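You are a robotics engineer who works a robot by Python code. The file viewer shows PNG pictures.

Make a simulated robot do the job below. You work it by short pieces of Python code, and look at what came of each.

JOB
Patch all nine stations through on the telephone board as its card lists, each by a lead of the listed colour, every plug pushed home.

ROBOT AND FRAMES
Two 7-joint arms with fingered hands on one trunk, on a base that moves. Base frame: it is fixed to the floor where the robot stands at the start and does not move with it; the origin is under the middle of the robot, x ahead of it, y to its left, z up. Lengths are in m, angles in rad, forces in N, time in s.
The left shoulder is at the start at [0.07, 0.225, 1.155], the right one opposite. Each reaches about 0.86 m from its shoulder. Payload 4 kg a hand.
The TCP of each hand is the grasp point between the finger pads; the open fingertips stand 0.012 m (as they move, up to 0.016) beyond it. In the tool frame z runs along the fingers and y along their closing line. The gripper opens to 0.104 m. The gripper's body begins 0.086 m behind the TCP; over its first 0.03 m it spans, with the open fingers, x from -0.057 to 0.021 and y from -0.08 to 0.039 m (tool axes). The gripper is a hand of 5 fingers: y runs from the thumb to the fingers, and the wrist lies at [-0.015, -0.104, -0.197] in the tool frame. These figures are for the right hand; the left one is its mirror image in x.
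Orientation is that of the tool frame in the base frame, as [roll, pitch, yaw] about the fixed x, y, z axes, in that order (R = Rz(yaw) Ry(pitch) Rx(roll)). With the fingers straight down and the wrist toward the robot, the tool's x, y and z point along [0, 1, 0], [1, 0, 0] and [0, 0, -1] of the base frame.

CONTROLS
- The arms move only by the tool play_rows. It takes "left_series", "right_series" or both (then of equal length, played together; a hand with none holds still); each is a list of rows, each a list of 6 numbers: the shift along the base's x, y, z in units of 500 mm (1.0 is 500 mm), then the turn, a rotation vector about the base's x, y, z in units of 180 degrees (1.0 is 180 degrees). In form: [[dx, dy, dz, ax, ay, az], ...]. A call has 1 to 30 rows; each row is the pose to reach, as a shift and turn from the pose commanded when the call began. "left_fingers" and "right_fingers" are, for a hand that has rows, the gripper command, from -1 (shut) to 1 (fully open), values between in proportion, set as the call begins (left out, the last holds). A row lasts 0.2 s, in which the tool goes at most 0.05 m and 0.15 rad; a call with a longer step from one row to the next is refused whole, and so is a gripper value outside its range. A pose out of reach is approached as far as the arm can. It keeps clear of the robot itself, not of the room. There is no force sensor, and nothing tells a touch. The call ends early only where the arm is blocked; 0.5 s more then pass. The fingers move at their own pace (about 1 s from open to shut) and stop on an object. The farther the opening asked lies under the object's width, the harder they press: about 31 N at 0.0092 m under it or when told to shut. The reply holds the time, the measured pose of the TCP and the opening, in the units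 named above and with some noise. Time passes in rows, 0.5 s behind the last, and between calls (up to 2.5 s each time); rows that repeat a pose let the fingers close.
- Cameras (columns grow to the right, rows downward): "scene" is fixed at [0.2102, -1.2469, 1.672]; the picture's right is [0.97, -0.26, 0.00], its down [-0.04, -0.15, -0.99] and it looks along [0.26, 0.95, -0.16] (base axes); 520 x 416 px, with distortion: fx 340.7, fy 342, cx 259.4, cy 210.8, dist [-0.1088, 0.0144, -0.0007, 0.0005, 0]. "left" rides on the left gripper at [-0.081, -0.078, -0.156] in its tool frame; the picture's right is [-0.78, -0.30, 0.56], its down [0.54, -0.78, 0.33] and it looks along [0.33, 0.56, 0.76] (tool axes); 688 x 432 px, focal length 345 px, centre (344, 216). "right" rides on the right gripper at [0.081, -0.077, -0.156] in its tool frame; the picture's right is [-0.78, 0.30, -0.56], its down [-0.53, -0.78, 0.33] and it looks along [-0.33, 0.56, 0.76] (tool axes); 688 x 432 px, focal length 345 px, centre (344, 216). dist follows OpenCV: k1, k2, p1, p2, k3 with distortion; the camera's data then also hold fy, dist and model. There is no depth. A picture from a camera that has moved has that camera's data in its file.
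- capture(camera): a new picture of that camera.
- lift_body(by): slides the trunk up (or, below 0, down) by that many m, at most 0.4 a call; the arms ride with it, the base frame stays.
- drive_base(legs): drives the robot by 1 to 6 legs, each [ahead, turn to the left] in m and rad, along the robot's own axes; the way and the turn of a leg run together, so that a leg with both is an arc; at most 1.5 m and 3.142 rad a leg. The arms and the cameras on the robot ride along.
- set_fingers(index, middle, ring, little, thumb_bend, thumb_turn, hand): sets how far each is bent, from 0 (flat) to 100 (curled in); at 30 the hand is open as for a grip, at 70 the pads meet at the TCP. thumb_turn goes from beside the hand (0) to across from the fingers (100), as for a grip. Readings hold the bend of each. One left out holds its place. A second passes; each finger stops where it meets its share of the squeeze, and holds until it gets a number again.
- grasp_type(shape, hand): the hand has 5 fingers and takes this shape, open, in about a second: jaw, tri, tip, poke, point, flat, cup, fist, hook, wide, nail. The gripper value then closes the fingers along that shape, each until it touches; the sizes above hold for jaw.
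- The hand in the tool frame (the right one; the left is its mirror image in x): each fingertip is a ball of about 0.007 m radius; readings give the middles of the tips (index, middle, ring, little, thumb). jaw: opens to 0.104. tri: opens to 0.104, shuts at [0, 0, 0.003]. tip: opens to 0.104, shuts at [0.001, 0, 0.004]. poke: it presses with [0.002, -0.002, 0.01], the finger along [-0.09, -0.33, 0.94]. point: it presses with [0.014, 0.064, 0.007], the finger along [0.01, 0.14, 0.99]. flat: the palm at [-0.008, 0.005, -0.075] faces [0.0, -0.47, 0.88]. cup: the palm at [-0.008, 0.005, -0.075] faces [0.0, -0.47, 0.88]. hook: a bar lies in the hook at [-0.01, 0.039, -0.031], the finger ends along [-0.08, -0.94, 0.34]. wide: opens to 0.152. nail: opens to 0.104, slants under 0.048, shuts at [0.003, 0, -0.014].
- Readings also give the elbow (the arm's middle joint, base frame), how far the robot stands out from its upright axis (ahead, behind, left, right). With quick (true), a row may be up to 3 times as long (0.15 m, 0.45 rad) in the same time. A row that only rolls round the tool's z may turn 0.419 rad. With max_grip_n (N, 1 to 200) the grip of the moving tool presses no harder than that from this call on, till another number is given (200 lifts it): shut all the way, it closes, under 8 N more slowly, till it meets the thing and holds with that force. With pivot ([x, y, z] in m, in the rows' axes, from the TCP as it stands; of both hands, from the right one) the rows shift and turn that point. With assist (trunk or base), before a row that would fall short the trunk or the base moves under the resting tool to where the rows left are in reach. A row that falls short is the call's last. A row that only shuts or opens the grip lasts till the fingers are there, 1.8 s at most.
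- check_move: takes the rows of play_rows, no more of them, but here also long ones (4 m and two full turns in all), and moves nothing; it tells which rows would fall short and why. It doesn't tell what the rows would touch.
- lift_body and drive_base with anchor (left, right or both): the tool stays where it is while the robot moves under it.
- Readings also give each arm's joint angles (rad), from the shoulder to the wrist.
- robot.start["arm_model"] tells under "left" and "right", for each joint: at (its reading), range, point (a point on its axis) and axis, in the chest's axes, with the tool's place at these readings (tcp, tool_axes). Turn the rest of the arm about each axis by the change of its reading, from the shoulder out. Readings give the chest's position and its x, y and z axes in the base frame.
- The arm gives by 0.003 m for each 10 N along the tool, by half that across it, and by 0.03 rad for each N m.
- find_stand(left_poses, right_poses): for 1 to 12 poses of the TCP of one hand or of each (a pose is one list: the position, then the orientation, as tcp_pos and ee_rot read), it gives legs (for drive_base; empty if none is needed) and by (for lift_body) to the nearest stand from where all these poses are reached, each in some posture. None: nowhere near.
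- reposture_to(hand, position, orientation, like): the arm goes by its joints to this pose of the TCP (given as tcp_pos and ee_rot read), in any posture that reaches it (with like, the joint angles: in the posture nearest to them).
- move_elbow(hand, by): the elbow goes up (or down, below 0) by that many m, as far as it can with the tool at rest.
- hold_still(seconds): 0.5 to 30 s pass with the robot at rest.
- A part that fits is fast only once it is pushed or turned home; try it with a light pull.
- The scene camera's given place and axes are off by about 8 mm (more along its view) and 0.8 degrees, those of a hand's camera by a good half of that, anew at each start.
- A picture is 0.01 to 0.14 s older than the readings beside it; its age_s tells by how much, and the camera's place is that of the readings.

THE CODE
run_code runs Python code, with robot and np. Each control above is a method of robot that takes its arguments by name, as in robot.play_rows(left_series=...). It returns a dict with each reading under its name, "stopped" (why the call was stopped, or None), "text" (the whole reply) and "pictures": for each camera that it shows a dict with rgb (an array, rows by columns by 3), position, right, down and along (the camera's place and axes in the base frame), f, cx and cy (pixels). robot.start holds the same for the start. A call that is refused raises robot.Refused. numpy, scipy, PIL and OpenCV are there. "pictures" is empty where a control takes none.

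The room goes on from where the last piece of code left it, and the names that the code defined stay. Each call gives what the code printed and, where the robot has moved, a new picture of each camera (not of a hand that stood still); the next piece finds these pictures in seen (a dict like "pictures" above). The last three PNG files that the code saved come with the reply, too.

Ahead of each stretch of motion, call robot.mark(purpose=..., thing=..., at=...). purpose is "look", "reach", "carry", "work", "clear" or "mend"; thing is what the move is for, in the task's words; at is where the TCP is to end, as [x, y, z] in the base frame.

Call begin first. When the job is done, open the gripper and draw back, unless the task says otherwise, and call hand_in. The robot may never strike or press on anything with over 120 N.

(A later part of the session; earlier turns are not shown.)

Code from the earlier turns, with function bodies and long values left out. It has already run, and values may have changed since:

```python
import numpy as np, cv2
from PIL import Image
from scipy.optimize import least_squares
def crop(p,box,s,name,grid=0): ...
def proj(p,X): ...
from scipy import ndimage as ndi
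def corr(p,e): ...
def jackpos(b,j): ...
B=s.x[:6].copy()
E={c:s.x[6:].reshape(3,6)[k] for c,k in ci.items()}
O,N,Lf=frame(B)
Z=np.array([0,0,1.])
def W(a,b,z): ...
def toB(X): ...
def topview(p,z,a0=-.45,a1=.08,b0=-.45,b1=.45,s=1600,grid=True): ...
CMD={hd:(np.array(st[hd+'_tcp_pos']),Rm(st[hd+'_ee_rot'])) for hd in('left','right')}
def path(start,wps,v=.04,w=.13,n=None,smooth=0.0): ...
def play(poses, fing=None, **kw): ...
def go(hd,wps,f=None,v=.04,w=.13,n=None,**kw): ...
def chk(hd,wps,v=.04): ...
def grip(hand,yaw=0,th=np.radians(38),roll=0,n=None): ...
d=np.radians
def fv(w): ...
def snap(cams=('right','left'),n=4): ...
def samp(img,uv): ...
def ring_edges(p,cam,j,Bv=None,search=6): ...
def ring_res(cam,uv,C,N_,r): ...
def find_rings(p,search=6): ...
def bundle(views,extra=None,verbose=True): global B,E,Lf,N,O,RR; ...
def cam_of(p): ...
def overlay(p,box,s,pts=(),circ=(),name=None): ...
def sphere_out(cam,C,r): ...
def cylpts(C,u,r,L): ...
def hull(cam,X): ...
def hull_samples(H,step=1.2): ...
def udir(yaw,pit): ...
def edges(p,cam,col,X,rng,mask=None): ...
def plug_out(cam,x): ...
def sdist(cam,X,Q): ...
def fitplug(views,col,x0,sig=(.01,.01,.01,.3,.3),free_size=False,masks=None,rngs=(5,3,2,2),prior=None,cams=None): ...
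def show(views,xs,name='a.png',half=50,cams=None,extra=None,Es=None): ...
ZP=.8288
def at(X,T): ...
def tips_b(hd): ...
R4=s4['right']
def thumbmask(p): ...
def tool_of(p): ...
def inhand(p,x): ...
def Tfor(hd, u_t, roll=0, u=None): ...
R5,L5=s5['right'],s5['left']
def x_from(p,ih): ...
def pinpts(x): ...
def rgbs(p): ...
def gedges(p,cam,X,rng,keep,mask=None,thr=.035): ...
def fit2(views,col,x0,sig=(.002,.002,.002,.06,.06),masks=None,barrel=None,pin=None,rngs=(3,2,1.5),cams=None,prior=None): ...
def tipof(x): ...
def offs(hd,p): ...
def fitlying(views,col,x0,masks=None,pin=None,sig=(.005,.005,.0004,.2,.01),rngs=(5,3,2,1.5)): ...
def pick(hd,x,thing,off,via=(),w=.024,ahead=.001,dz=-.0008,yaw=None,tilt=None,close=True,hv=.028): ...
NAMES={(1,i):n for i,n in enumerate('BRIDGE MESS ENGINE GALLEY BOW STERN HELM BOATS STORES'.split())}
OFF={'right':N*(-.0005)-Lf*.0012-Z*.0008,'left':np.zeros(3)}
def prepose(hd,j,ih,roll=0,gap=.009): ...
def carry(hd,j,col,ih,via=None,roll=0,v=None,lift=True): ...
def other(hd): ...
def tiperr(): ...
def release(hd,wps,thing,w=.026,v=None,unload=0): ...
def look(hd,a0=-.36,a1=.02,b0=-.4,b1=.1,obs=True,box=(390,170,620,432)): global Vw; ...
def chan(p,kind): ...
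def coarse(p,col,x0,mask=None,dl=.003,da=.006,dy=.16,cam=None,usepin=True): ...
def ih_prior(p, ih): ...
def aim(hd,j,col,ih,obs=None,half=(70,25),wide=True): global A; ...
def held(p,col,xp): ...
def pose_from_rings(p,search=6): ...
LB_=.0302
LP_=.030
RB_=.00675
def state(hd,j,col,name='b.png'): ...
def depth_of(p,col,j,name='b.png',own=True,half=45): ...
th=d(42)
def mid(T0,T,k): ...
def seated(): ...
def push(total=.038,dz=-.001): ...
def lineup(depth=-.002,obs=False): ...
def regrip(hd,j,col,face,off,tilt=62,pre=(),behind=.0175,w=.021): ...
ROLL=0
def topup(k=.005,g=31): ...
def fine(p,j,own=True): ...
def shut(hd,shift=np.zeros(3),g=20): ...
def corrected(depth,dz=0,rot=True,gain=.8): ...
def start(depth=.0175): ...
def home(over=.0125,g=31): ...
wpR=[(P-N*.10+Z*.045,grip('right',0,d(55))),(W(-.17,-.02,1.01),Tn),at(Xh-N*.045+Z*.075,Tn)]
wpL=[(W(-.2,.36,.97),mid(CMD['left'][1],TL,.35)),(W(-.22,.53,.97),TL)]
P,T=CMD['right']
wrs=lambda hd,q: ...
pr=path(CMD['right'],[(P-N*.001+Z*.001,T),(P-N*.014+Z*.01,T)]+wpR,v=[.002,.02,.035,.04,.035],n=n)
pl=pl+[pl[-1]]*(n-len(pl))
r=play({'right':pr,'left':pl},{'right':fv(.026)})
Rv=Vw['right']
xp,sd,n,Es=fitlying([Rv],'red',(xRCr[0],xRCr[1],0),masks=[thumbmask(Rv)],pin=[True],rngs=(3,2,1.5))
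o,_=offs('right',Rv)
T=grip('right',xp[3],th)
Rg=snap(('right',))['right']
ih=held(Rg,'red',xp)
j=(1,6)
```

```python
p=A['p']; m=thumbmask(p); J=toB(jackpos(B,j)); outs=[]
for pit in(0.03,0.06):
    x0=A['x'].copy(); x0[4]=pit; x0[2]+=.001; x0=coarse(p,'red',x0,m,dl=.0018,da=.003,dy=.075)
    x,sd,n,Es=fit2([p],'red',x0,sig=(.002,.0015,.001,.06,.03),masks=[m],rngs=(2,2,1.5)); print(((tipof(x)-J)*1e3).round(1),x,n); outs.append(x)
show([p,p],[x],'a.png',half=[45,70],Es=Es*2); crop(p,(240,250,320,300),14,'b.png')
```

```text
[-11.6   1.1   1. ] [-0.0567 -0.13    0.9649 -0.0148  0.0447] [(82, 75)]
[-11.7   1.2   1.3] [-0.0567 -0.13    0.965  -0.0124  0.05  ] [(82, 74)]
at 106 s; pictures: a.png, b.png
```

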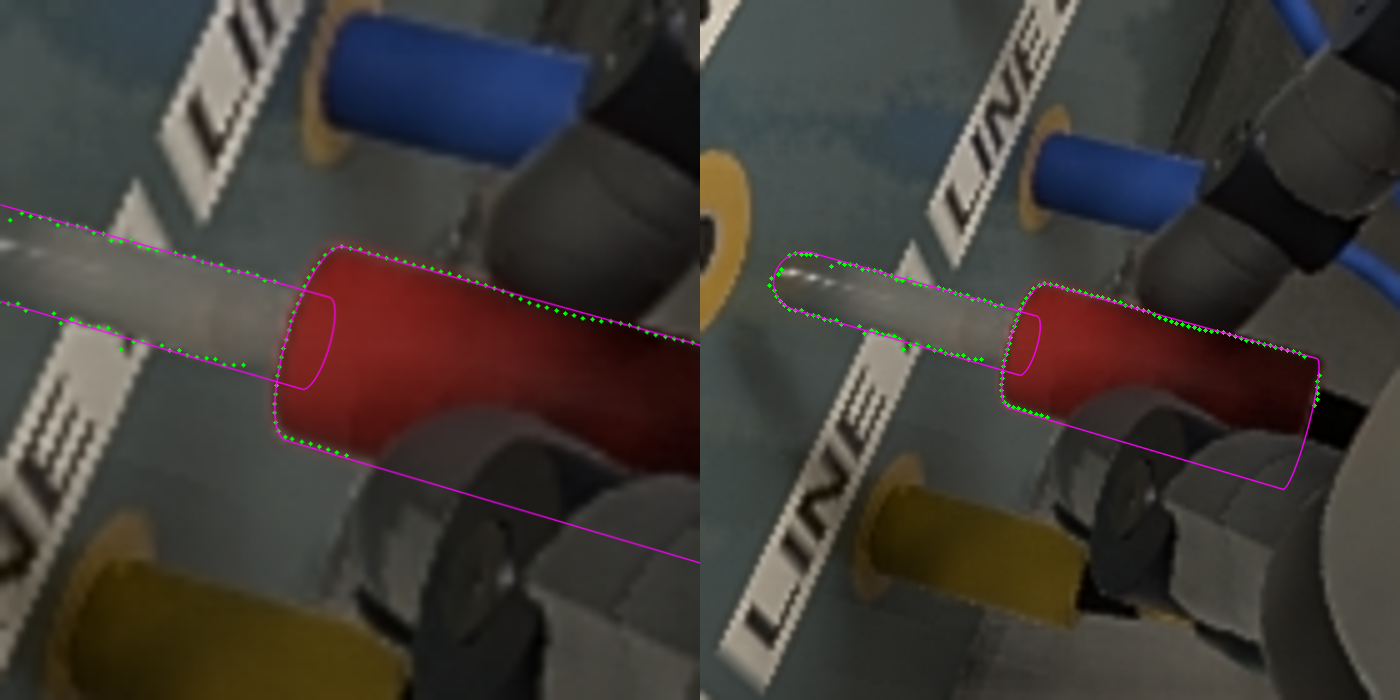

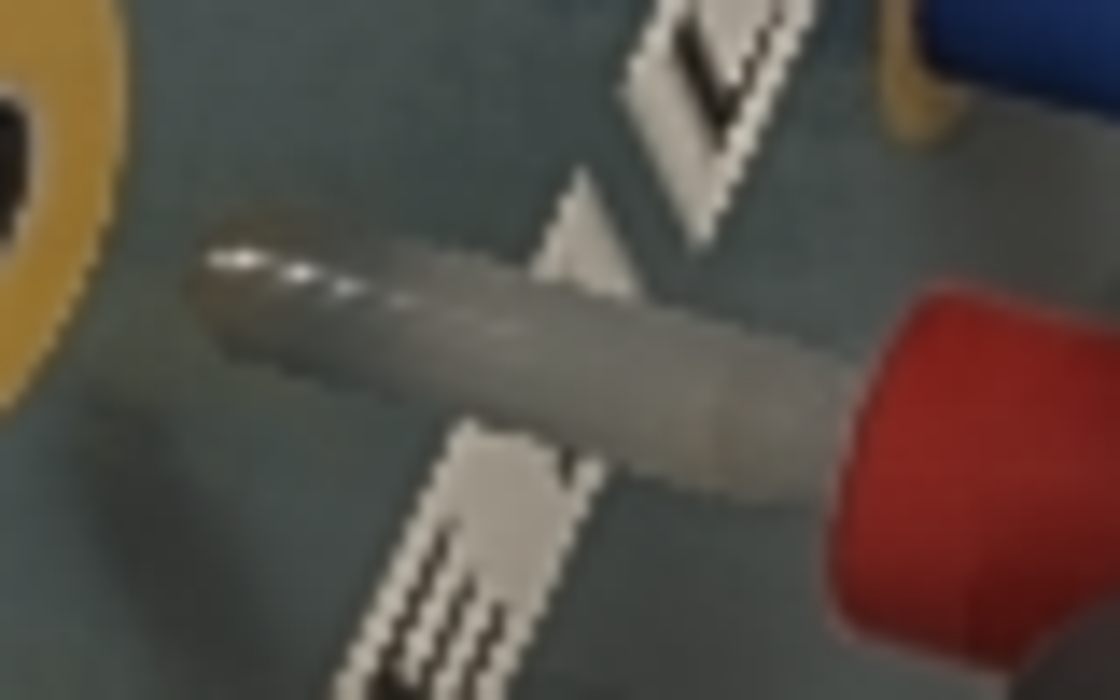

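```python
RG,LG=.0069,.0304
def fit3(p,x0,mask,prior,sig,LP=None,freeLP=False,rngs=(1.75,1.5,1.25)):
    global LP_
    cam=cam_of(p); x=np.r_[x0[:5],LP or .030]; keepLP=LP_
    mk=lambda x:cylpts(W(*x[:3]),udir(x[3],x[4]),RG,LG)
    def pp(x):
        global LP_
        LP_=x[5]; X=pinpts(x); LP_=keepLP; return X
    for rg in rngs:
        Qb,_=gedges(p,cam,mk(x),rg,lambda q:True,mask,thr=.06); Qp,Np=gedges(p,cam,pp(x),rg,lambda q:sdist(cam,mk(x),q[None])[0]>3,mask,thr=.03)
        def raw(x): return np.r_[sdist(cam,mk(x),Qb),sdist(cam,pp(x),Qp)]
        def res(x):
            q=raw(x)/.6; return np.r_[np.sign(q)*np.sqrt(1.0*np.log1p(q*q/1.0)),(x[:5]-prior[:5])/sig,(x[5]-(LP or .030))/(.002 if freeLP else 1e-5)]
        x=least_squares(res,x,x_scale=[1e-3]*3+[.03]*2+[1e-3],max_nfev=20).x
    # score: edge strength along the outline, the tip cap counted thrice
    pts,nn=hull_samples(hull(cam,pp(x)),.8); k=sdist(cam,mk(x),pts)>3; pts,nn=pts[k],nn[k]
    ax=proj(cam,W(*tipof(x)))[0]-proj(cam,W(*x[:3]))[0]; ax/=np.linalg.norm(ax); cap=nn@ax>.5
    g=np.sqrt(np.mean([(samp(im,pts-nn*.8)-samp(im,pts+nn*.8))**2 for im in rgbs(p)],0))
    return x,(round(float(g[cap].mean()),2),round(float(g[~cap].mean()),2),int((np.abs(raw(x))<.5).sum())),[(np.r_[Qb,Qp],)]
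xg=x_from(Rg,ih); xg[2]=ZP; xg[4]=0
x,sc_,Es=fit3(Rg,xg,thumbmask(Rg),xg,np.array([.003,.003,.0002,.1,.003]),freeLP=True); print('table',x,sc_); LPc=x[5]; ihg=inhand(Rg,x)
pr=x_from(p,ih_prior(p,ihg))
for x0 in (A['x'],outs[0]):
    x,sc_,Es=fit3(p,x0,m,pr,np.array([.002,.001,.0007,.1,.04]),LP=LPc); print(((tipof(x)-J)*1e3).round(1),x,sc_)
xx=x_from(R5,inhand(R4,[-0.1337,-0.2275,0.8288,0.0525,-0.0016])); xx=coarse(R5,'blue',xx,thumbmask(R5))
print('R5',[ (lambda o:(((tipof(o[0])-toB(jackpos(B,(0,5))))*1e3).round(1),o[0][3:],o[1]))(fit3(R5,xx,thumbmask(R5),xx,np.array([.002,.001,.0007,.1,.04]),LP=.030))])
x4=coarse(R4,'blue',[-0.1337,-0.2275,ZP,0.0525,0],thumbmask(R4)); print('R4',fit3(R4,x4,thumbmask(R4),x4,np.array([.003,.003,.0002,.1,.003]),freeLP=True)[:2])
```

```text
table [-0.0877  0.1434  0.8288  0.025   0.0002  0.03  ] (0.58, 2.02, 134)
[-11.2  -0.5  -2.8] [-0.0563 -0.1305  0.9636 -0.0379 -0.0108  0.03  ] (0.65, 1.3, 125)
[-11.3   0.8   0.1] [-0.0564 -0.1304  0.9639 -0.0126  0.0478  0.03  ] (0.69, 1.26, 120)
R5 [(array([-11.3,  -1.4,  -2.6]), array([-0.0048,  0.0007,  0.03  ]), (1.05, 1.29, 129))]
R4 (array([-0.1326, -0.2271,  0.8288,  0.0554,  0.0003,  0.03  ]), (1.56, 2.86, 137))
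at 106 s; pictures: none, as the robot has not moved
```

```python
def aim(hd,j,col,ih,obs=None,half=(70,25),wide=True):
    global A
    s=snap((hd,)); p=s[hd]; J=toB(jackpos(B,j)); print('rings',pose_from_rings(p)[1:],len(p['rings']))
    x0=x_from(p,ih_prior(p,ih) if wide else ih); m=thumbmask(p); print('pred tip',((tipof(x0)-J)*1e3).round(1),x0[3:])
    c=[]
    for dp in((-.04,0,.04,.08) if wide else (-.03,0,.03)):
        x1=x0.copy(); x1[4]+=dp; x1=coarse(p,col,x1,m,dl=.0024 if wide else .0012,da=.0045 if wide else .0015,dy=.2 if wide else .075)
        x,sc_,Es=fit3(p,x1,m,x0,np.array([.003,.001,.0007,.15,.04])); c.append((sc_[0]+sc_[1]*.5-.05*((x[4]-x0[4])/.05)**2+sc_[2]/200,x,sc_,Es))
        print('   ',((tipof(x)-J)*1e3).round(1),x[3:5],sc_)
    _,x,sc_,Es=max(c,key=lambda q:q[0]); x=x[:5]
    A=dict(hd=hd,j=j,col=col,p=p,x=x,s=s,cands=[q[1][:5] for q in c]); A['ih']=inhand(p,x); print('tip',tiperr().round(1),x[3:])
    c_=cam_of(p); tp=proj(c_,W(*tipof(x)))[0]; ct=proj(c_,W(*x[:3]))[0]; sg=1 if hd=='right' else -1
    box=(int(tp[0]+sg*10)-28,int(tp[1])-28,int(tp[0]+sg*10)+28,int(tp[1])+28); mm=((tp+ct)/2).astype(int)
    ims=[overlay(p,(mm[0]-70,mm[1]-70,mm[0]+70,mm[1]+70),4,circ=plug_out(c_,x)),overlay(p,box,10,circ=plug_out(c_,x))]
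    Image.fromarray(np.hstack(ims)).save('a.png'); return A
x[4]=.04; A['x']=x[:5]; A['ih']=inhand(p,A['x']); print(tiperr())
lineup();
```

```text
[-11.2941   0.7832  -0.2693]
right at [-0.0498 -0.1348  0.9701] err mm [-1.4 -1.3 -0.8] rot [-0.001  0.003  0.003] w 0.006 t 106.5
rings (array([-0. ,  0.1, -0.3,  0.4, -0.3, -0.3]), 0.14) 4
pred tip [-1.2 -0.6  1.4] [-0.0042  0.0018]
    [-1.3 -0.2  2.6] [0.0004 0.0218] (2.26, 0.98, 134)
    [-1.3 -0.2  2.7] [0.0015 0.0251] (2.26, 0.98, 134)
    [-1.4 -0.1  2.8] [0.0005 0.0234] (2.26, 0.98, 135)
tip [-1.4 -0.1  2.8] [0.0005 0.0234]
at 106 s; pictures: scene, right, a.png
```

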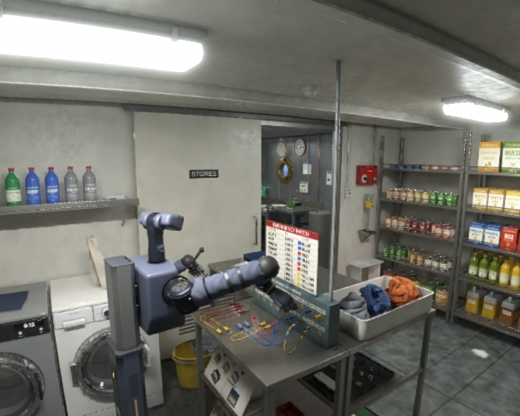

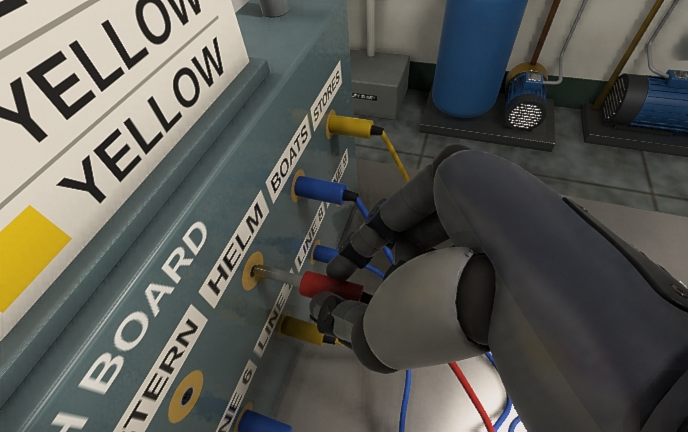

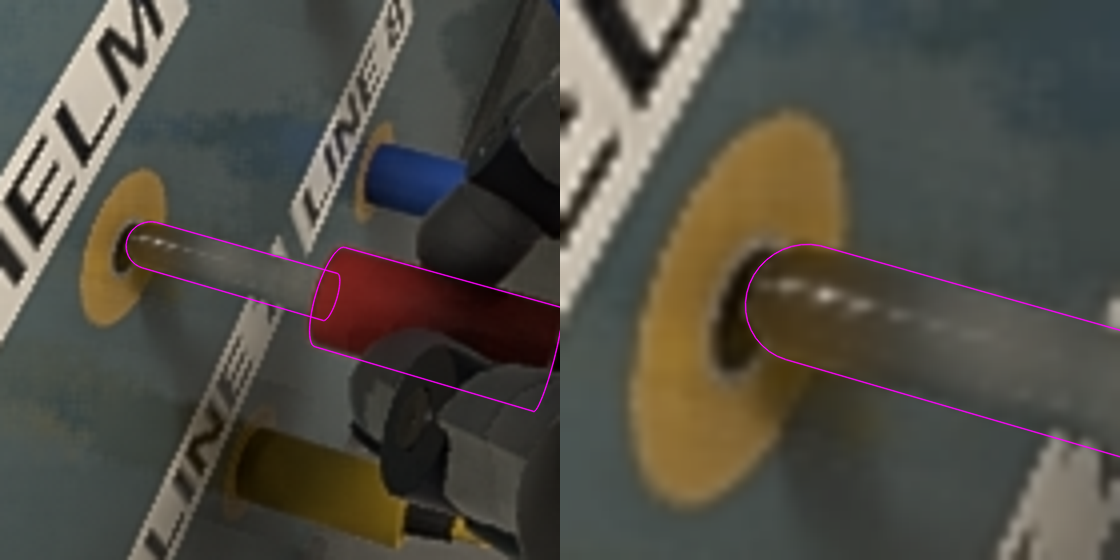

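```python
def start(depth=.0215):
    hd=A['hd']; e=tiperr()/1e3; big=np.linalg.norm(e[1:])>.0015
    P1,T=corrected(min(e[0]+.001,-.001) if big else min(e[0]+.003,0.001)); P2,_=corrected(depth)
    robot.mark(purpose='work',thing='push the %s plug into %s'%(A['col'],NAMES[A['j']]),at=(P2+N*.008).tolist())
    r=play({hd:[(P1,T)]+path((P1,T),[(P1+N*.007,T),(P2,T)],v=[.004,.0065])}); print(np.array(r[hd+'_fingertips'])[[0,4]].tolist())
    return seated()
start()
```

```text
right at [-0.0273 -0.1335  0.9755] err mm [-1.8 -0.2  5.8] rot [-0.003 -0.007  0.001] w 0.0055 t 108.2
[[0.0019, 0.0051, 0.0028], [0.0017, -0.0072, 0.0014]]
rings 4 0.13 tips [[-24.5, -6.9, 7.2], [-25.7, 5.4, 8.0]] cmd-true [ 2.3  0.3 -4.3] face [-14.8    4.87]
at 108 s; pictures: scene, right, b.png
```

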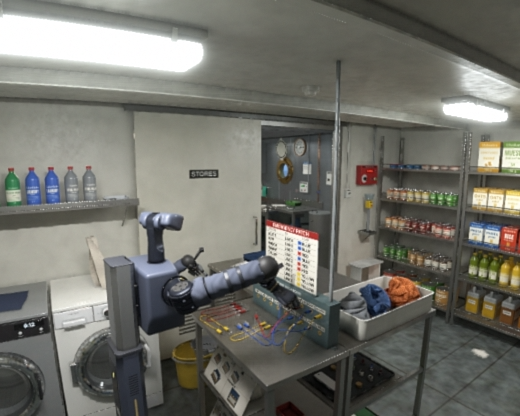

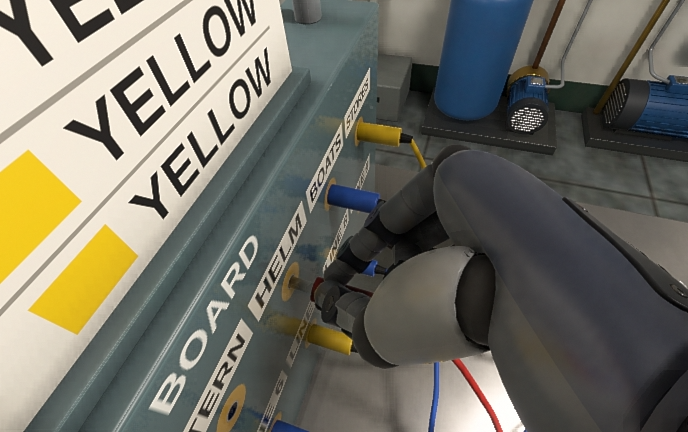

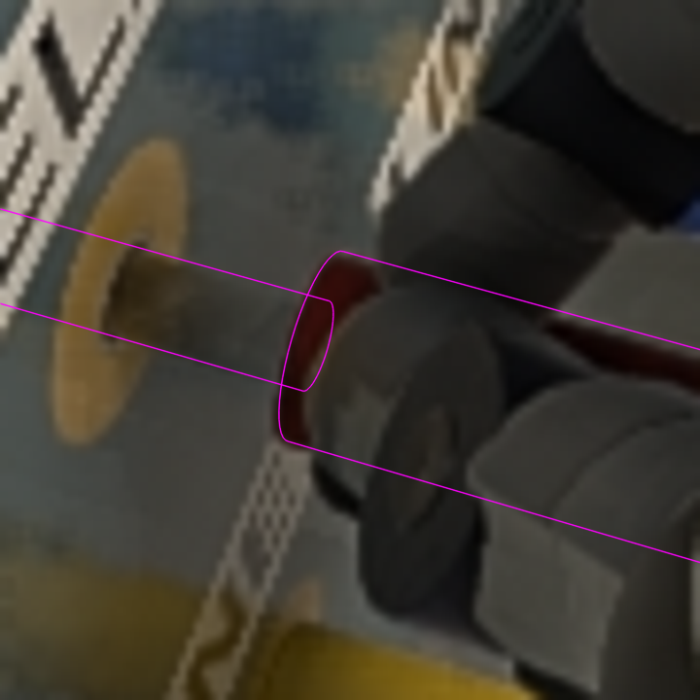

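```python
P,T=CMD['right']
regrip('right',j,'red',-.0148,-Lf*.0008-Z*.0005,pre=[(P-N*.002+Z*.003,T)],behind=.019)
if -16<A['face']<-8 and abs(A['tp'][2]+.001)<.003: home()
```

```text
right at [-0.0378 -0.133   0.967 ] err mm [-0.9 -1.6  0.1] rot [0.    0.001 0.005] w 0.0228 t 110.1
regrip rings 5 tips [[-33.4, -17.5, -0.6], [-34.8, 18.0, -0.7]] face (-15.4, 2.87)
right at [-0.0205 -0.1331  0.9682] err mm [-11.1  -1.5   3.6] rot [-0.    -0.008 -0.002] w 0.0066 t 112.8
rings 4 0.11 tips [[-16.5, -9.3, 2.6], [-21.1, 10.3, -2.7]] cmd-true [10.7  1.7 -3.8] face [-0.8   5.62]
at 113 s; pictures: scene, right, c.png, b.png
```

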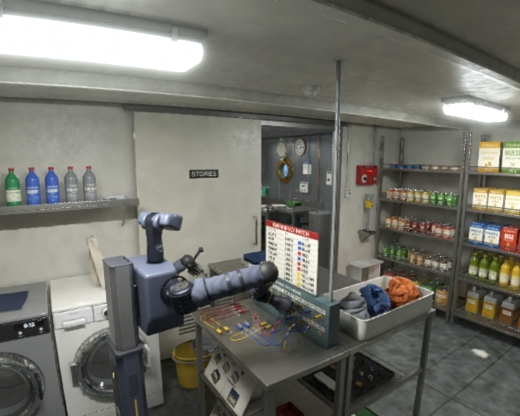

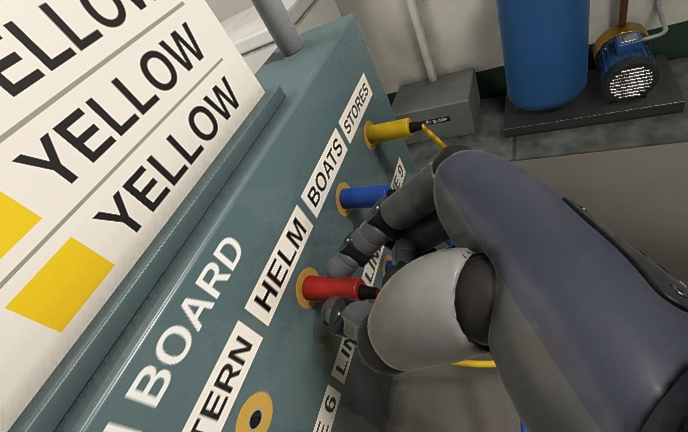

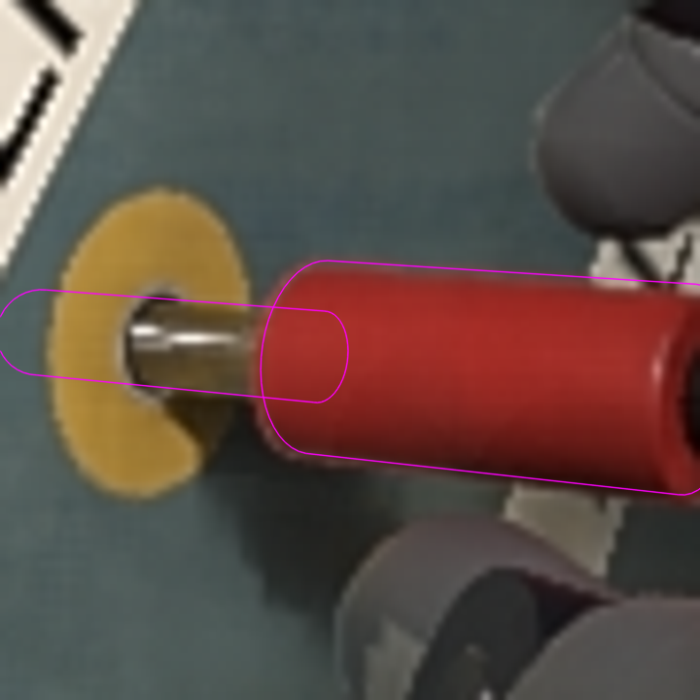

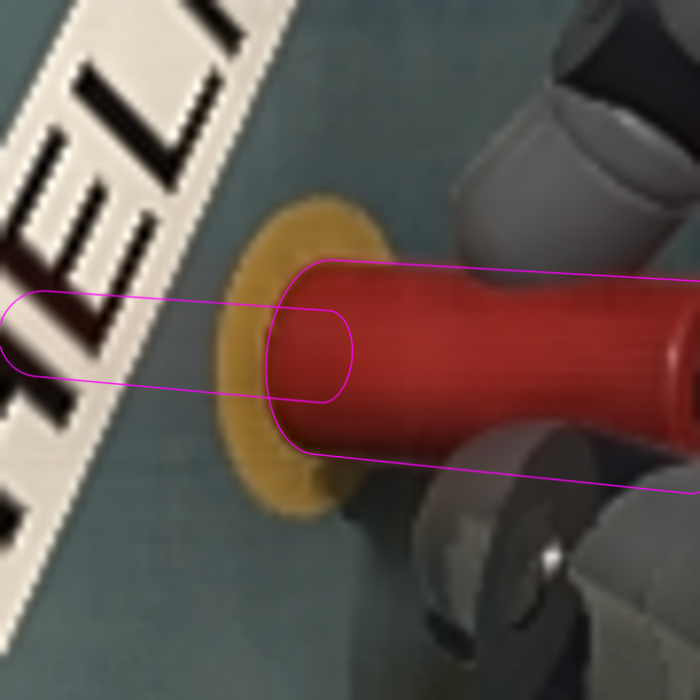

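```python
p=A['pin']; print(fine(p,(1,6)),fine(p,(1,7),False),fine(p,(1,8),False))
def scenetop(name='a.png',n=8):
    s=snap(('scene',),n=n)['scene']; Image.fromarray(topview(corr(s,E['scene']),.827,a0=-.4,a1=.02,b0=-.4,b1=.4,s=1500)).save(name); return s
S_=scenetop(); crop(S_,(195,280,335,390),9,'b.png')
def prof(p,j):
    J=jackpos(B,j); c=cam_of(p); v=c['position']-J; v-=N*(v@N); v/=np.linalg.norm(v)
    a=np.arange(-.003,.0031,.0005); uv=proj(c,J+v*.0069+a[:,None]*N)
    return np.array([ndi.map_coordinates(p['rgb'][...,k].astype(float),[uv[:,1],uv[:,0]],order=1) for k in range(3)]).round()
print(prof(p,(1,6)));print(prof(p,(1,7)))
```

```text
(array([ -0.41, -32.22,   6.55,  -0.  ,   0.  ]), 76) (array([  0.06, -31.68,   6.61,  -0.23,   0.  ]), 95) (array([ -0.38, -31.79,   6.78,  -0.  ,   0.77]), 95)
[[132. 129. 125. 118. 112. 142. 145. 140. 143. 147. 150. 152. 151.]
 [ 35.  34.  36.  38.  46.  90. 102. 102. 106. 109. 112. 116. 121.]
 [ 27.  26.  23.  19.  15.  46.  48.  42.  42.  44.  49.  57.  73.]]
[[ 28.  28.  28.  30.  34.  59.  91. 128. 131. 130. 128.  98.  73.]
 [ 47.  47.  44.  42.  39.  53.  75. 104. 103. 103. 106.  86.  72.]
 [ 91.  91.  87.  79.  66.  60.  62.  70.  61.  59.  68.  61.  59.]]
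at 113 s; pictures: a.png, b.png
```

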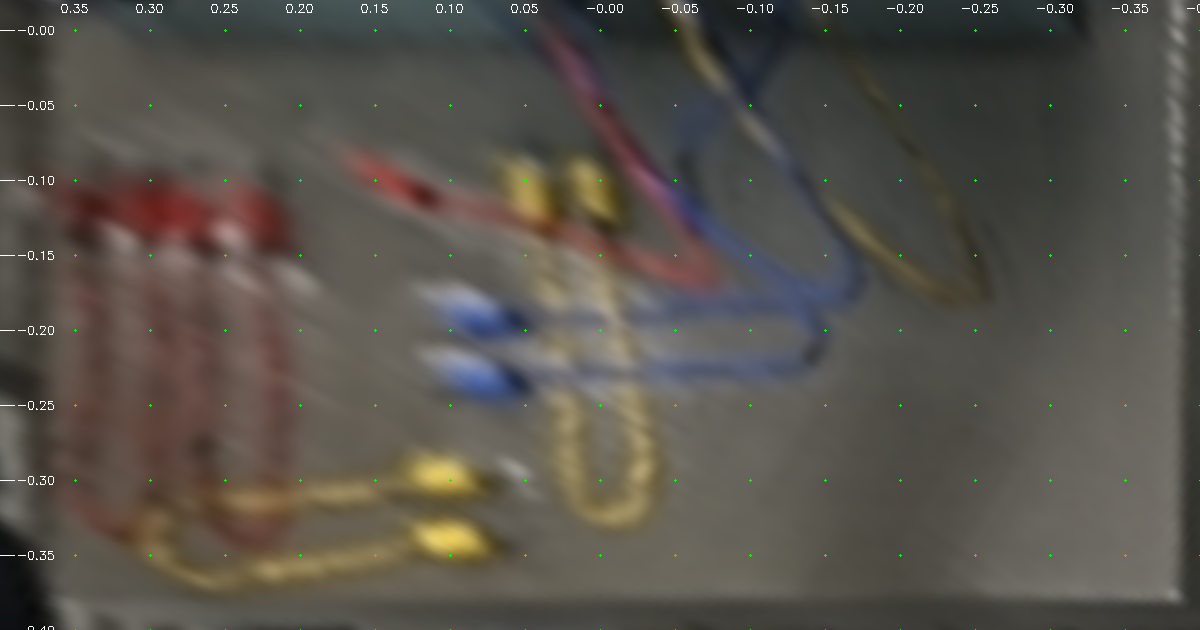

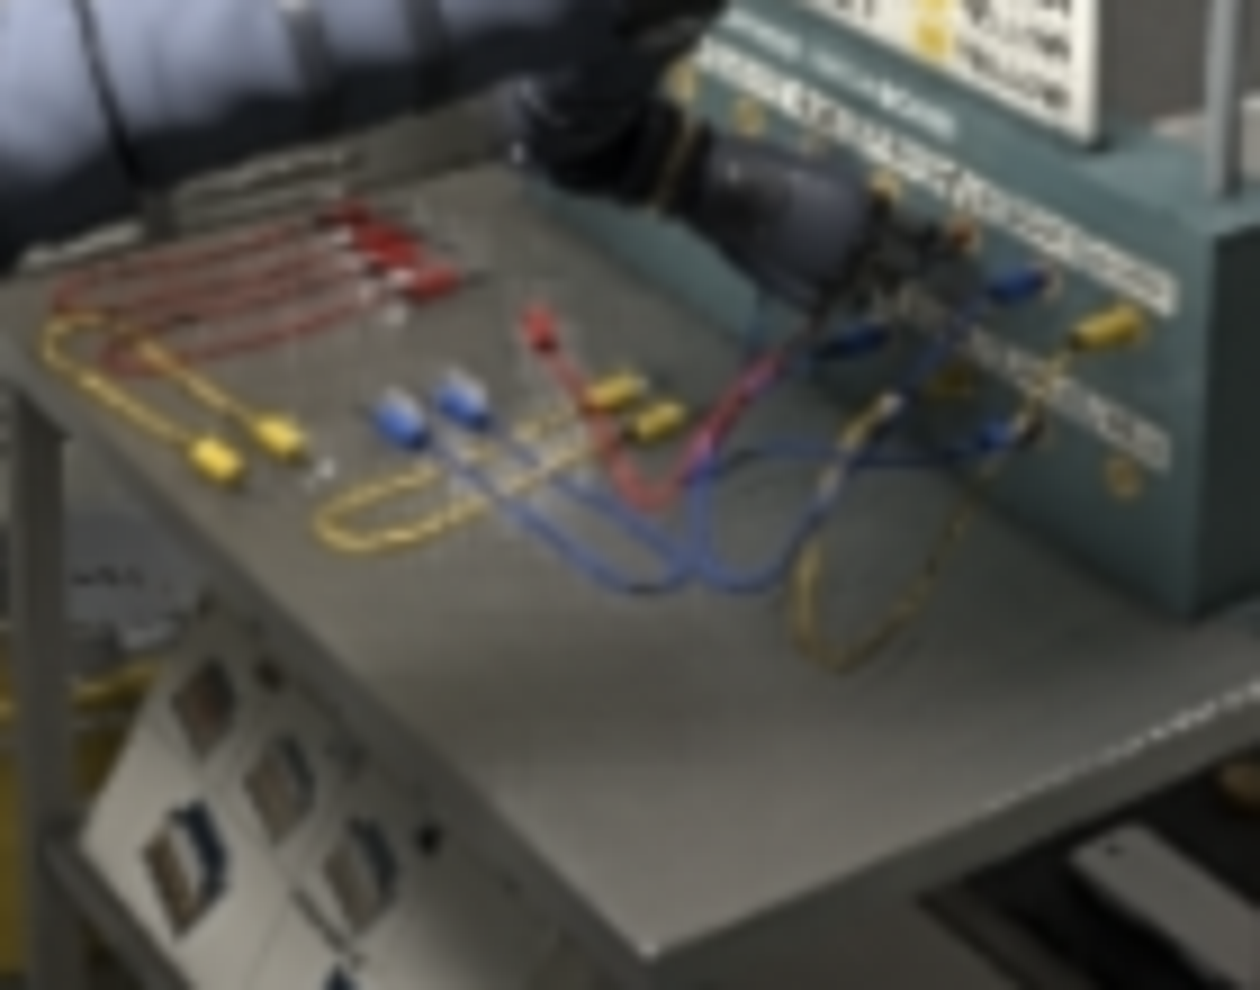

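```python
P,T=CMD['right']; yw=d(58); Tn=grip('right',yw,th); u=udir(yw,0); Xh=W(-.098,.135,ZP)
wp=[(P-N*.09+Z*.045,grip('right',d(8),d(55))),(W(-.155,-.01,.99),grip('right',d(40),th)),at(Xh-u*.05+Z*.075,Tn)]
print(chk('right',wp+[at(Xh,Tn)]))
release('right',wp,'the red plug in HELM',unload=.011,v=[.035,.04,.035])
look('right',b0=-.2,b1=.3,obs=False)
```

```text
every row is in reach
right fingertips at the last pose, as now bent (base frame): [[0.641, 0.44, 0.83], [0.618, 0.396, 0.869], [0.612, 0.379, 0.862], [0.609, 0.368, 0.858], [0.619, 0.439, 0.826]]
right at [-0.022  -0.1336  0.9694] err mm [-1.6 -1.9  3.8] rot [-0.001 -0.012  0.001] w 0.0065 t 113.6
right at [-0.1253  0.0882  0.9067] err mm [ 0.  -2.1  0.3] rot [ 0.002 -0.003 -0.001] w 0.0287 t 117.2
at 117 s; pictures: scene, right, left, b.png
```

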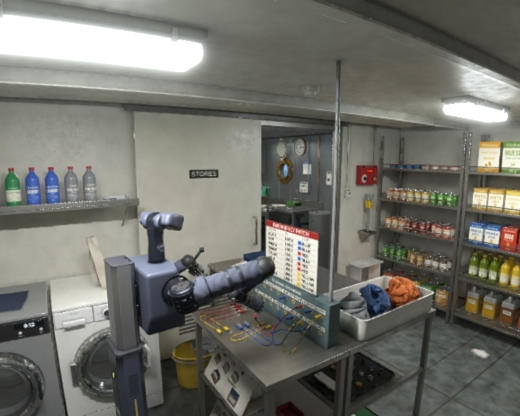

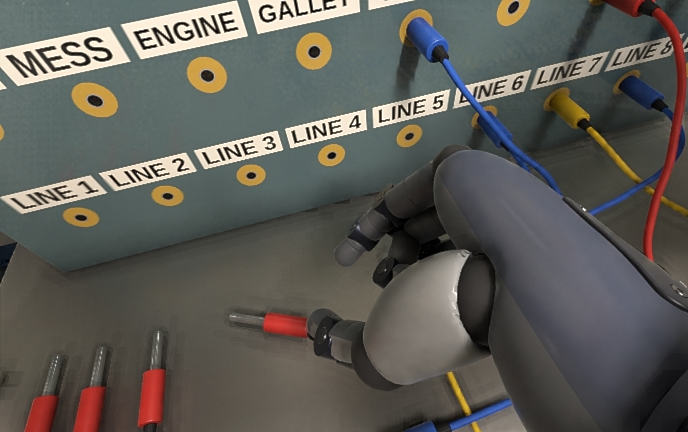

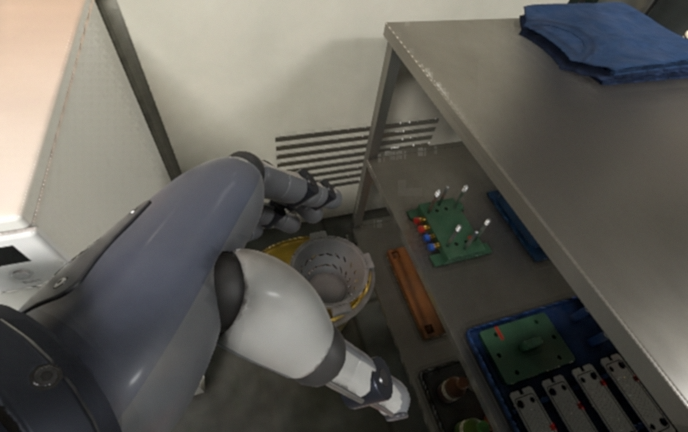

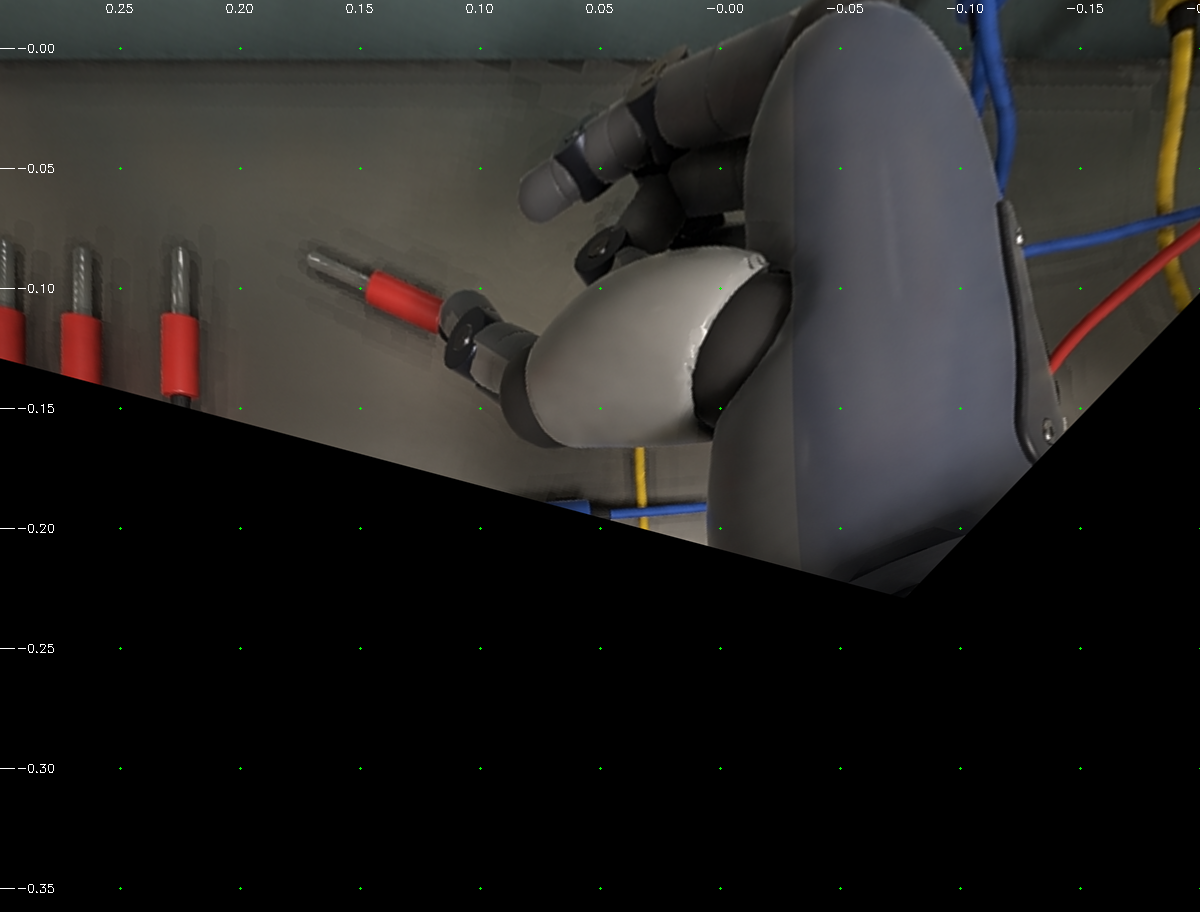

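```python
def mkx(C,u): u=u/np.linalg.norm(u); return np.r_[toB(C),np.arctan2(u@Lf,u@N),np.arcsin(u[2])]
def swof(T,u=None):
    u=N if u is None else u; w=-T[:,2]; w=w-u*(w@u); w/=np.linalg.norm(w); return np.cross(w,u),w
def coarse(p,col,x0,mask=None,dl=.003,da=.006,dy=.16,cam=None,usepin=True,side=None):
    cam=cam or cam_of(p); x0=np.array(x0[:5],float); mk=lambda x:cylpts(W(*x[:3]),udir(x[3],x[4]),RB_,LB_)
    img=chan(p,col); ims=rgbs(p); u=udir(x0[3],x0[4]); v=np.cross(Z,u) if side is None else side; best=(-1e9,x0); C=W(*x0[:3])
    c0=proj(cam,C)[0]; ju=(proj(cam,C+u*.001)[0]-c0); jv=(proj(cam,C+v*.001)[0]-c0)
    G=np.array([(a,l) for a in np.arange(-da,da+1e-6,.00075) for l in np.arange(-dl,dl+1e-6,.0006)]); sh=(G[:,:1]*ju+G[:,1:]*jv)*1e3
    for yw in np.arange(-dy,dy+1e-6,.025):
        uu=u*np.cos(yw)+v*np.sin(yw); x=mkx(C,uu)
        pb,nb=hull_samples(hull(cam,mk(x)),2.); pp,npn=hull_samples(hull(cam,pinpts(x)),2.); k=sdist(cam,mk(x),pp)>3; pp,npn=pp[k],npn[k]
        if mask is not None:
            ok=lambda q:~mask[np.clip(q[:,1].round().astype(int),0,431),np.clip(q[:,0].round().astype(int),0,687)]
            k=ok(pb); pb,nb=pb[k],nb[k]; k=ok(pp); pp,npn=pp[k],npn[k]
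        Q=pb[None]+sh[:,None]; sb=np.clip(samp(img,Q-nb*1.2)-samp(img,Q+nb*1.2),-10,30).sum(1)/30
        Q=pp[None]+sh[:,None]; g=np.sqrt(np.mean([(samp(im,Q-npn*.8)-samp(im,Q+npn*.8))**2 for im in ims],0)); sp=np.clip(g,0,.7).sum(1)/.7
        sc_=sb+(.7*sp if usepin else 0); i=np.argmax(sc_)
        if sc_[i]>best[0]: best=(sc_[i],mkx(C+u*G[i,0]+v*G[i,1],uu))
    return best[1]
def fit3(p,x0,mask,prior,sig,sw,rngs=(1.75,1.5,1.25)):
    cam=cam_of(p); x=np.array(x0[:5]); mk=lambda x:cylpts(W(*x[:3]),udir(x[3],x[4]),RG,LG); s_,w_=sw; C0=W(*prior[:3]); u0=udir(prior[3],prior[4])
    def pri(x): dC=W(*x[:3])-C0; du=udir(x[3],x[4])-u0; return np.array([dC@u0,dC@s_,dC@w_,du@s_,du@w_])
    for rg in rngs:
        Qb,_=gedges(p,cam,mk(x),rg,lambda q:True,mask,thr=.06); Qp,Np=gedges(p,cam,pinpts(x),rg,lambda q:sdist(cam,mk(x),q[None])[0]>3,mask,thr=.03)
        raw=lambda x:np.r_[sdist(cam,mk(x),Qb),sdist(cam,pinpts(x),Qp)]
        def res(x):
            q=raw(x)/.6; return np.r_[np.sign(q)*np.sqrt(np.log1p(q*q)),pri(x)/sig]
        x=least_squares(res,x,x_scale=[1e-3]*3+[.03]*2,max_nfev=20).x
    pts,nn=hull_samples(hull(cam,pinpts(x)),.8); k=sdist(cam,mk(x),pts)>3; pts,nn=pts[k],nn[k]
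    ax=proj(cam,W(*tipof(x)))[0]-proj(cam,W(*x[:3]))[0]; ax/=np.linalg.norm(ax); cap=nn@ax>.5
    g=np.sqrt(np.mean([(samp(im,pts-nn*.8)-samp(im,pts+nn*.8))**2 for im in rgbs(p)],0))
    return x,(round(float(g[cap].mean()),2),round(float(g[~cap].mean()),2),int((np.abs(raw(x))<.5).sum())),pri(x)
def aim(hd,j,col,ih,obs=None,half=None,wide=True):
    global A
    s=snap((hd,)); p=s[hd]; J=toB(jackpos(B,j)); print('rings',pose_from_rings(p)[1:],len(p['rings']))
    x0=x_from(p,ih_prior(p,ih) if wide else ih); m=thumbmask(p); print('pred tip',((tipof(x0)-J)*1e3).round(1),x0[3:])
    c=[]; u0=udir(x0[3],x0[4]); sw=swof(tool_of(p)[1],u0)
    for dp in((-.04,0,.04,.08) if wide else (-.03,0,.03)):
        x1=coarse(p,col,mkx(W(*x0[:3]),u0+sw[1]*dp),m,dl=.0024 if wide else .0012,da=.0045 if wide else .0015,dy=.2 if wide else .075,side=sw[0])
        x,sc_,dv=fit3(p,x1,m,x0,np.array([.003,.001,.0007,.15,.04]),sw); c.append((sc_[0]+sc_[1]*.5-.05*(dv[4]/.05)**2+sc_[2]/200,x))
        print('   ',((tipof(x)-J)*1e3).round(1),x[3:5],sc_,dv.round(4))
    x=max(c,key=lambda q:q[0])[1]
    A=dict(hd=hd,j=j,col=col,p=p,x=x,s=s,cands=[q[1] for q in c]); A['ih']=inhand(p,x); print('tip',tiperr().round(1),x[3:])
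    c_=cam_of(p); tp=proj(c_,W(*tipof(x)))[0]; ct=proj(c_,W(*x[:3]))[0]; sg=1 if hd=='right' else -1
    box=(int(tp[0]+sg*10)-28,int(tp[1])-28,int(tp[0]+sg*10)+28,int(tp[1])+28); mm=((tp+ct)/2).astype(int)
    ims=[overlay(p,(mm[0]-70,mm[1]-70,mm[0]+70,mm[1]+70),4,circ=plug_out(c_,x)),overlay(p,box,10,circ=plug_out(c_,x))]
    Image.fromarray(np.hstack(ims)).save('a.png'); return A
def regrip(hd,j,col,face,off,tilt=62,pre=(),behind=.019,w=.021):
    J=jackpos(B,j); Tn=grip(hd,0,d(tilt),ROLL); s_,w_=swof(Tn); X=J+N*(face-behind)-w_*.0012-off
    go(hd,list(pre)+[at(X,Tn)],f=fv(w),v=[.01]*(len(pre)+1),w=.14)
    p=snap((hd,))[hd]; pose_from_rings(p); P,T=tool_of(p); tp=np.array([[(P+T@t-J)@e for e in(N,s_,w_)] for t in p['tips'][[0,4]]])
    g=depth_of(p,col,j,'c.png'); print('regrip rings',len(p['rings']),'tips',(tp*1e3).round(1).tolist(),'face',g); A.update(hd=hd,j=j,col=col,tp=tp.mean(0),face=g[0],preg=p)
SEAT={}
def home(over=.0125,g=31):
    hd=A['hd']; P,T=CMD[hd]; tp=A['tp']; need=-A['face']/1e3-.0004; s_,w_=swof(T)
    P=P-s_*tp[1]*.7-w_*(tp[2]+.0012)*.7
    robot.mark(purpose='work',thing='push the %s plug home in %s'%(A['col'],NAMES[A['j']]),at=(P+N*need).tolist())
    tot=need+over; ks=list(np.linspace(0,tot-.002,int(np.ceil((tot-.002)/.0055))+1)[1:])+[tot]
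    r=play({hd:[(P,T)]*2+[(P+N*k-w_*(min(k,.006)*.12+max(k-need-.003,0)*.12),T) for k in ks]},{hd:-1},max_grip_n=g)
    seated(); SEAT[A['j']]=A['pin']; print('fine',fine(A['pin'],A['j']))
def locate(p,col,x0,dl=.006,da=.008,dy=.25,own=True):
    m=thumbmask(p) if own else None
    x1=coarse(p,col,[x0[0],x0[1],ZP,x0[2],0],m,dl=dl,da=da,dy=dy)
    x,sd,n,Es=fitlying([p],col,(x1[0],x1[1],x1[3]),masks=[m],pin=[True],rngs=(2,1.5)); print('lying',x,n); show([p],[x],'a.png',half=[60]); return x
Rv=Vw['right']; xp=locate(Rv,'red',(-.106,.131,d(66))); o,_=offs('right',Rv); print(toB(O+o))
pick('right',xp,'the second plug of the red lead',.5*o+.5*(N*(-.001)-Lf*.0012+Z*.0003),w=.026,ahead=0,dz=-.0008)
Rg=snap(('right',))['right']; pose_from_rings(Rg); ih=held(Rg,'red',xp)
j=(0,8); ROLL=d(50); Pp,T=prepose('right',j,ih,ROLL); P,T0=CMD['right']
VIA=[(W(-.125,.115,.93),T0),(W(-.18,.02,1.02),mid(T0,T,.35)),(W(-.21,-.14,1.02),mid(T0,T,.7)),(W(-.2,-.28,.96),T),(W(-.16,-.305,.90),T),(Pp-N*.035-Lf*.035+Z*.003,T)]
print(chk('right',VIA+[(Pp,T)],v=.05))
```

```text
lying [-0.1056  0.1308  0.8287  1.1423 -0.0036] [(84, 58)]
[-0.0009 -0.0022 -0.0001]
right at [-0.1054  0.1282  0.8316] err mm [-0.3 -1.9  1.1] rot [ 0.002 -0.002  0.005] w 0.0287 t 118.7
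tips [[-0.0861, 0.1221, 0.8293], [-0.124, 0.1397, 0.8289]]
right at [-0.1049  0.1283  0.8312] err mm [ 0.3 -1.9  0.7] rot [ 0.001 -0.003  0.001] w 0.0184 t 119.6
[[0.0004, 0.012, 0.0031], [0.0011, -0.0103, 0.0011]]
held [-0.1052  0.1307  0.8285  1.1708 -0.0029] [(75, 78)] ih (array([ 0.0001, -0.0003,  0.0026]), array([ 0.74  , -0.0247,  0.6721])) tips-plug (along,left,up) mm 0.1 -1.1 0.8
every row is in reach
right fingertips at the last pose, as now bent (base frame): [[0.802, 0.07, 0.873], [0.764, 0.04, 0.908], [0.746, 0.041, 0.907], [0.734, 0.041, 0.905], [0.797, 0.083, 0.891]]
at 120 s; pictures: scene, right, a.png, c.png
```

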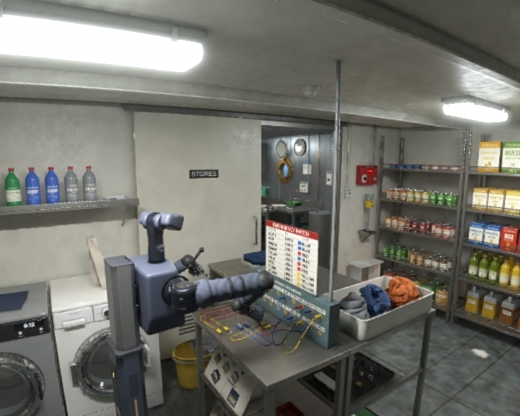

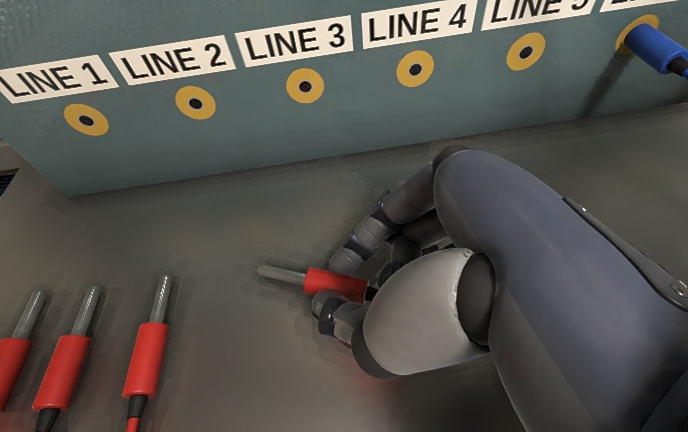

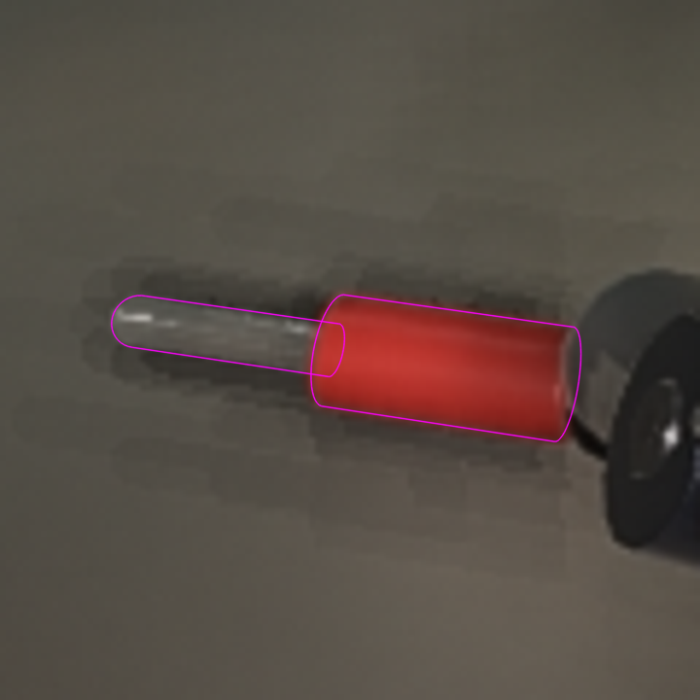

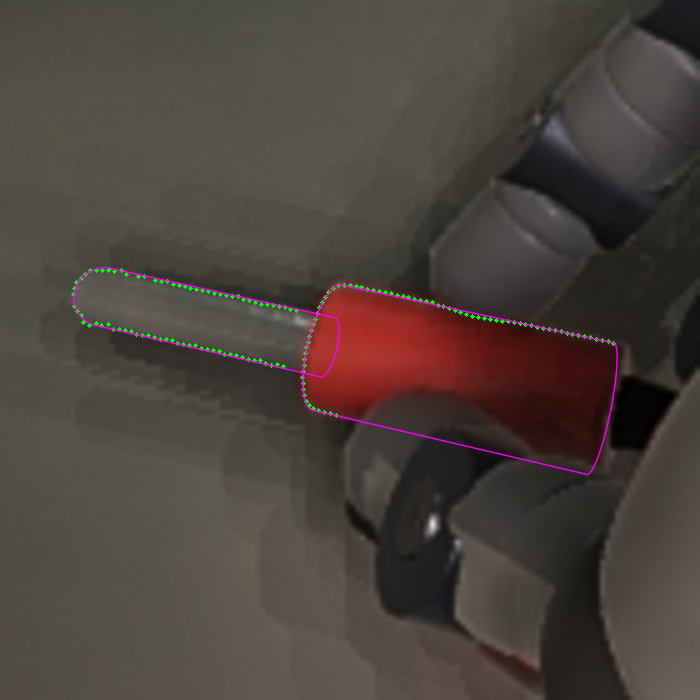

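```python
OFF['right']=N*(-.001)-Lf*.0012-Z*.0008
carry('right',j,'red',ih,via=lambda *a:VIA,roll=ROLL,v=[.04,.045,.045,.045,.04,.03,.018]);
crop(snap(('scene',),n=6)['scene'],(235,270,345,370),9,'b.png')
```

```text
right at [-0.0546 -0.265   0.8815] err mm [ 0.3 -1.1 -1.4] rot [-0.001 -0.001  0.002] w 0.0 t 125.4
[[0.0014, 0.005, 0.0038], [-0.0032, -0.0024, 0.002]]
rings (array([-0.3,  1.1,  0. , -0.6, -0.4, -0.4]), 0.14) 3
pred tip [-7.9 -0.3 -1.8] [0.0025 0.001 ]
    [-4.2 -0.5 -3.9] [ 0.0059 -0.037 ] (1.4, 0.06, 20) [ 0.0037 -0.0005  0.     -0.0262 -0.0277]
    [-4.7 -0.2 -2.5] [ 0.0119 -0.0091] (1.28, 0.06, 17) [ 0.0032 -0.0004  0.0001 -0.0013 -0.0137]
    [-2.4 -0.7 -0.2] [-0.0043  0.0337] (2.05, 0.09, 18) [0.0055 0.     0.0002 0.02   0.0268]
    [-2.  -0.3 -0.8] [0.0126 0.0263] (2.08, 0.08, 23) [ 0.0059 -0.0004  0.0002  0.0257  0.0092]
tip [-2.  -0.3 -0.8] [0.0126 0.0263]
at 125 s; pictures: scene, right, a.png, b.png
```

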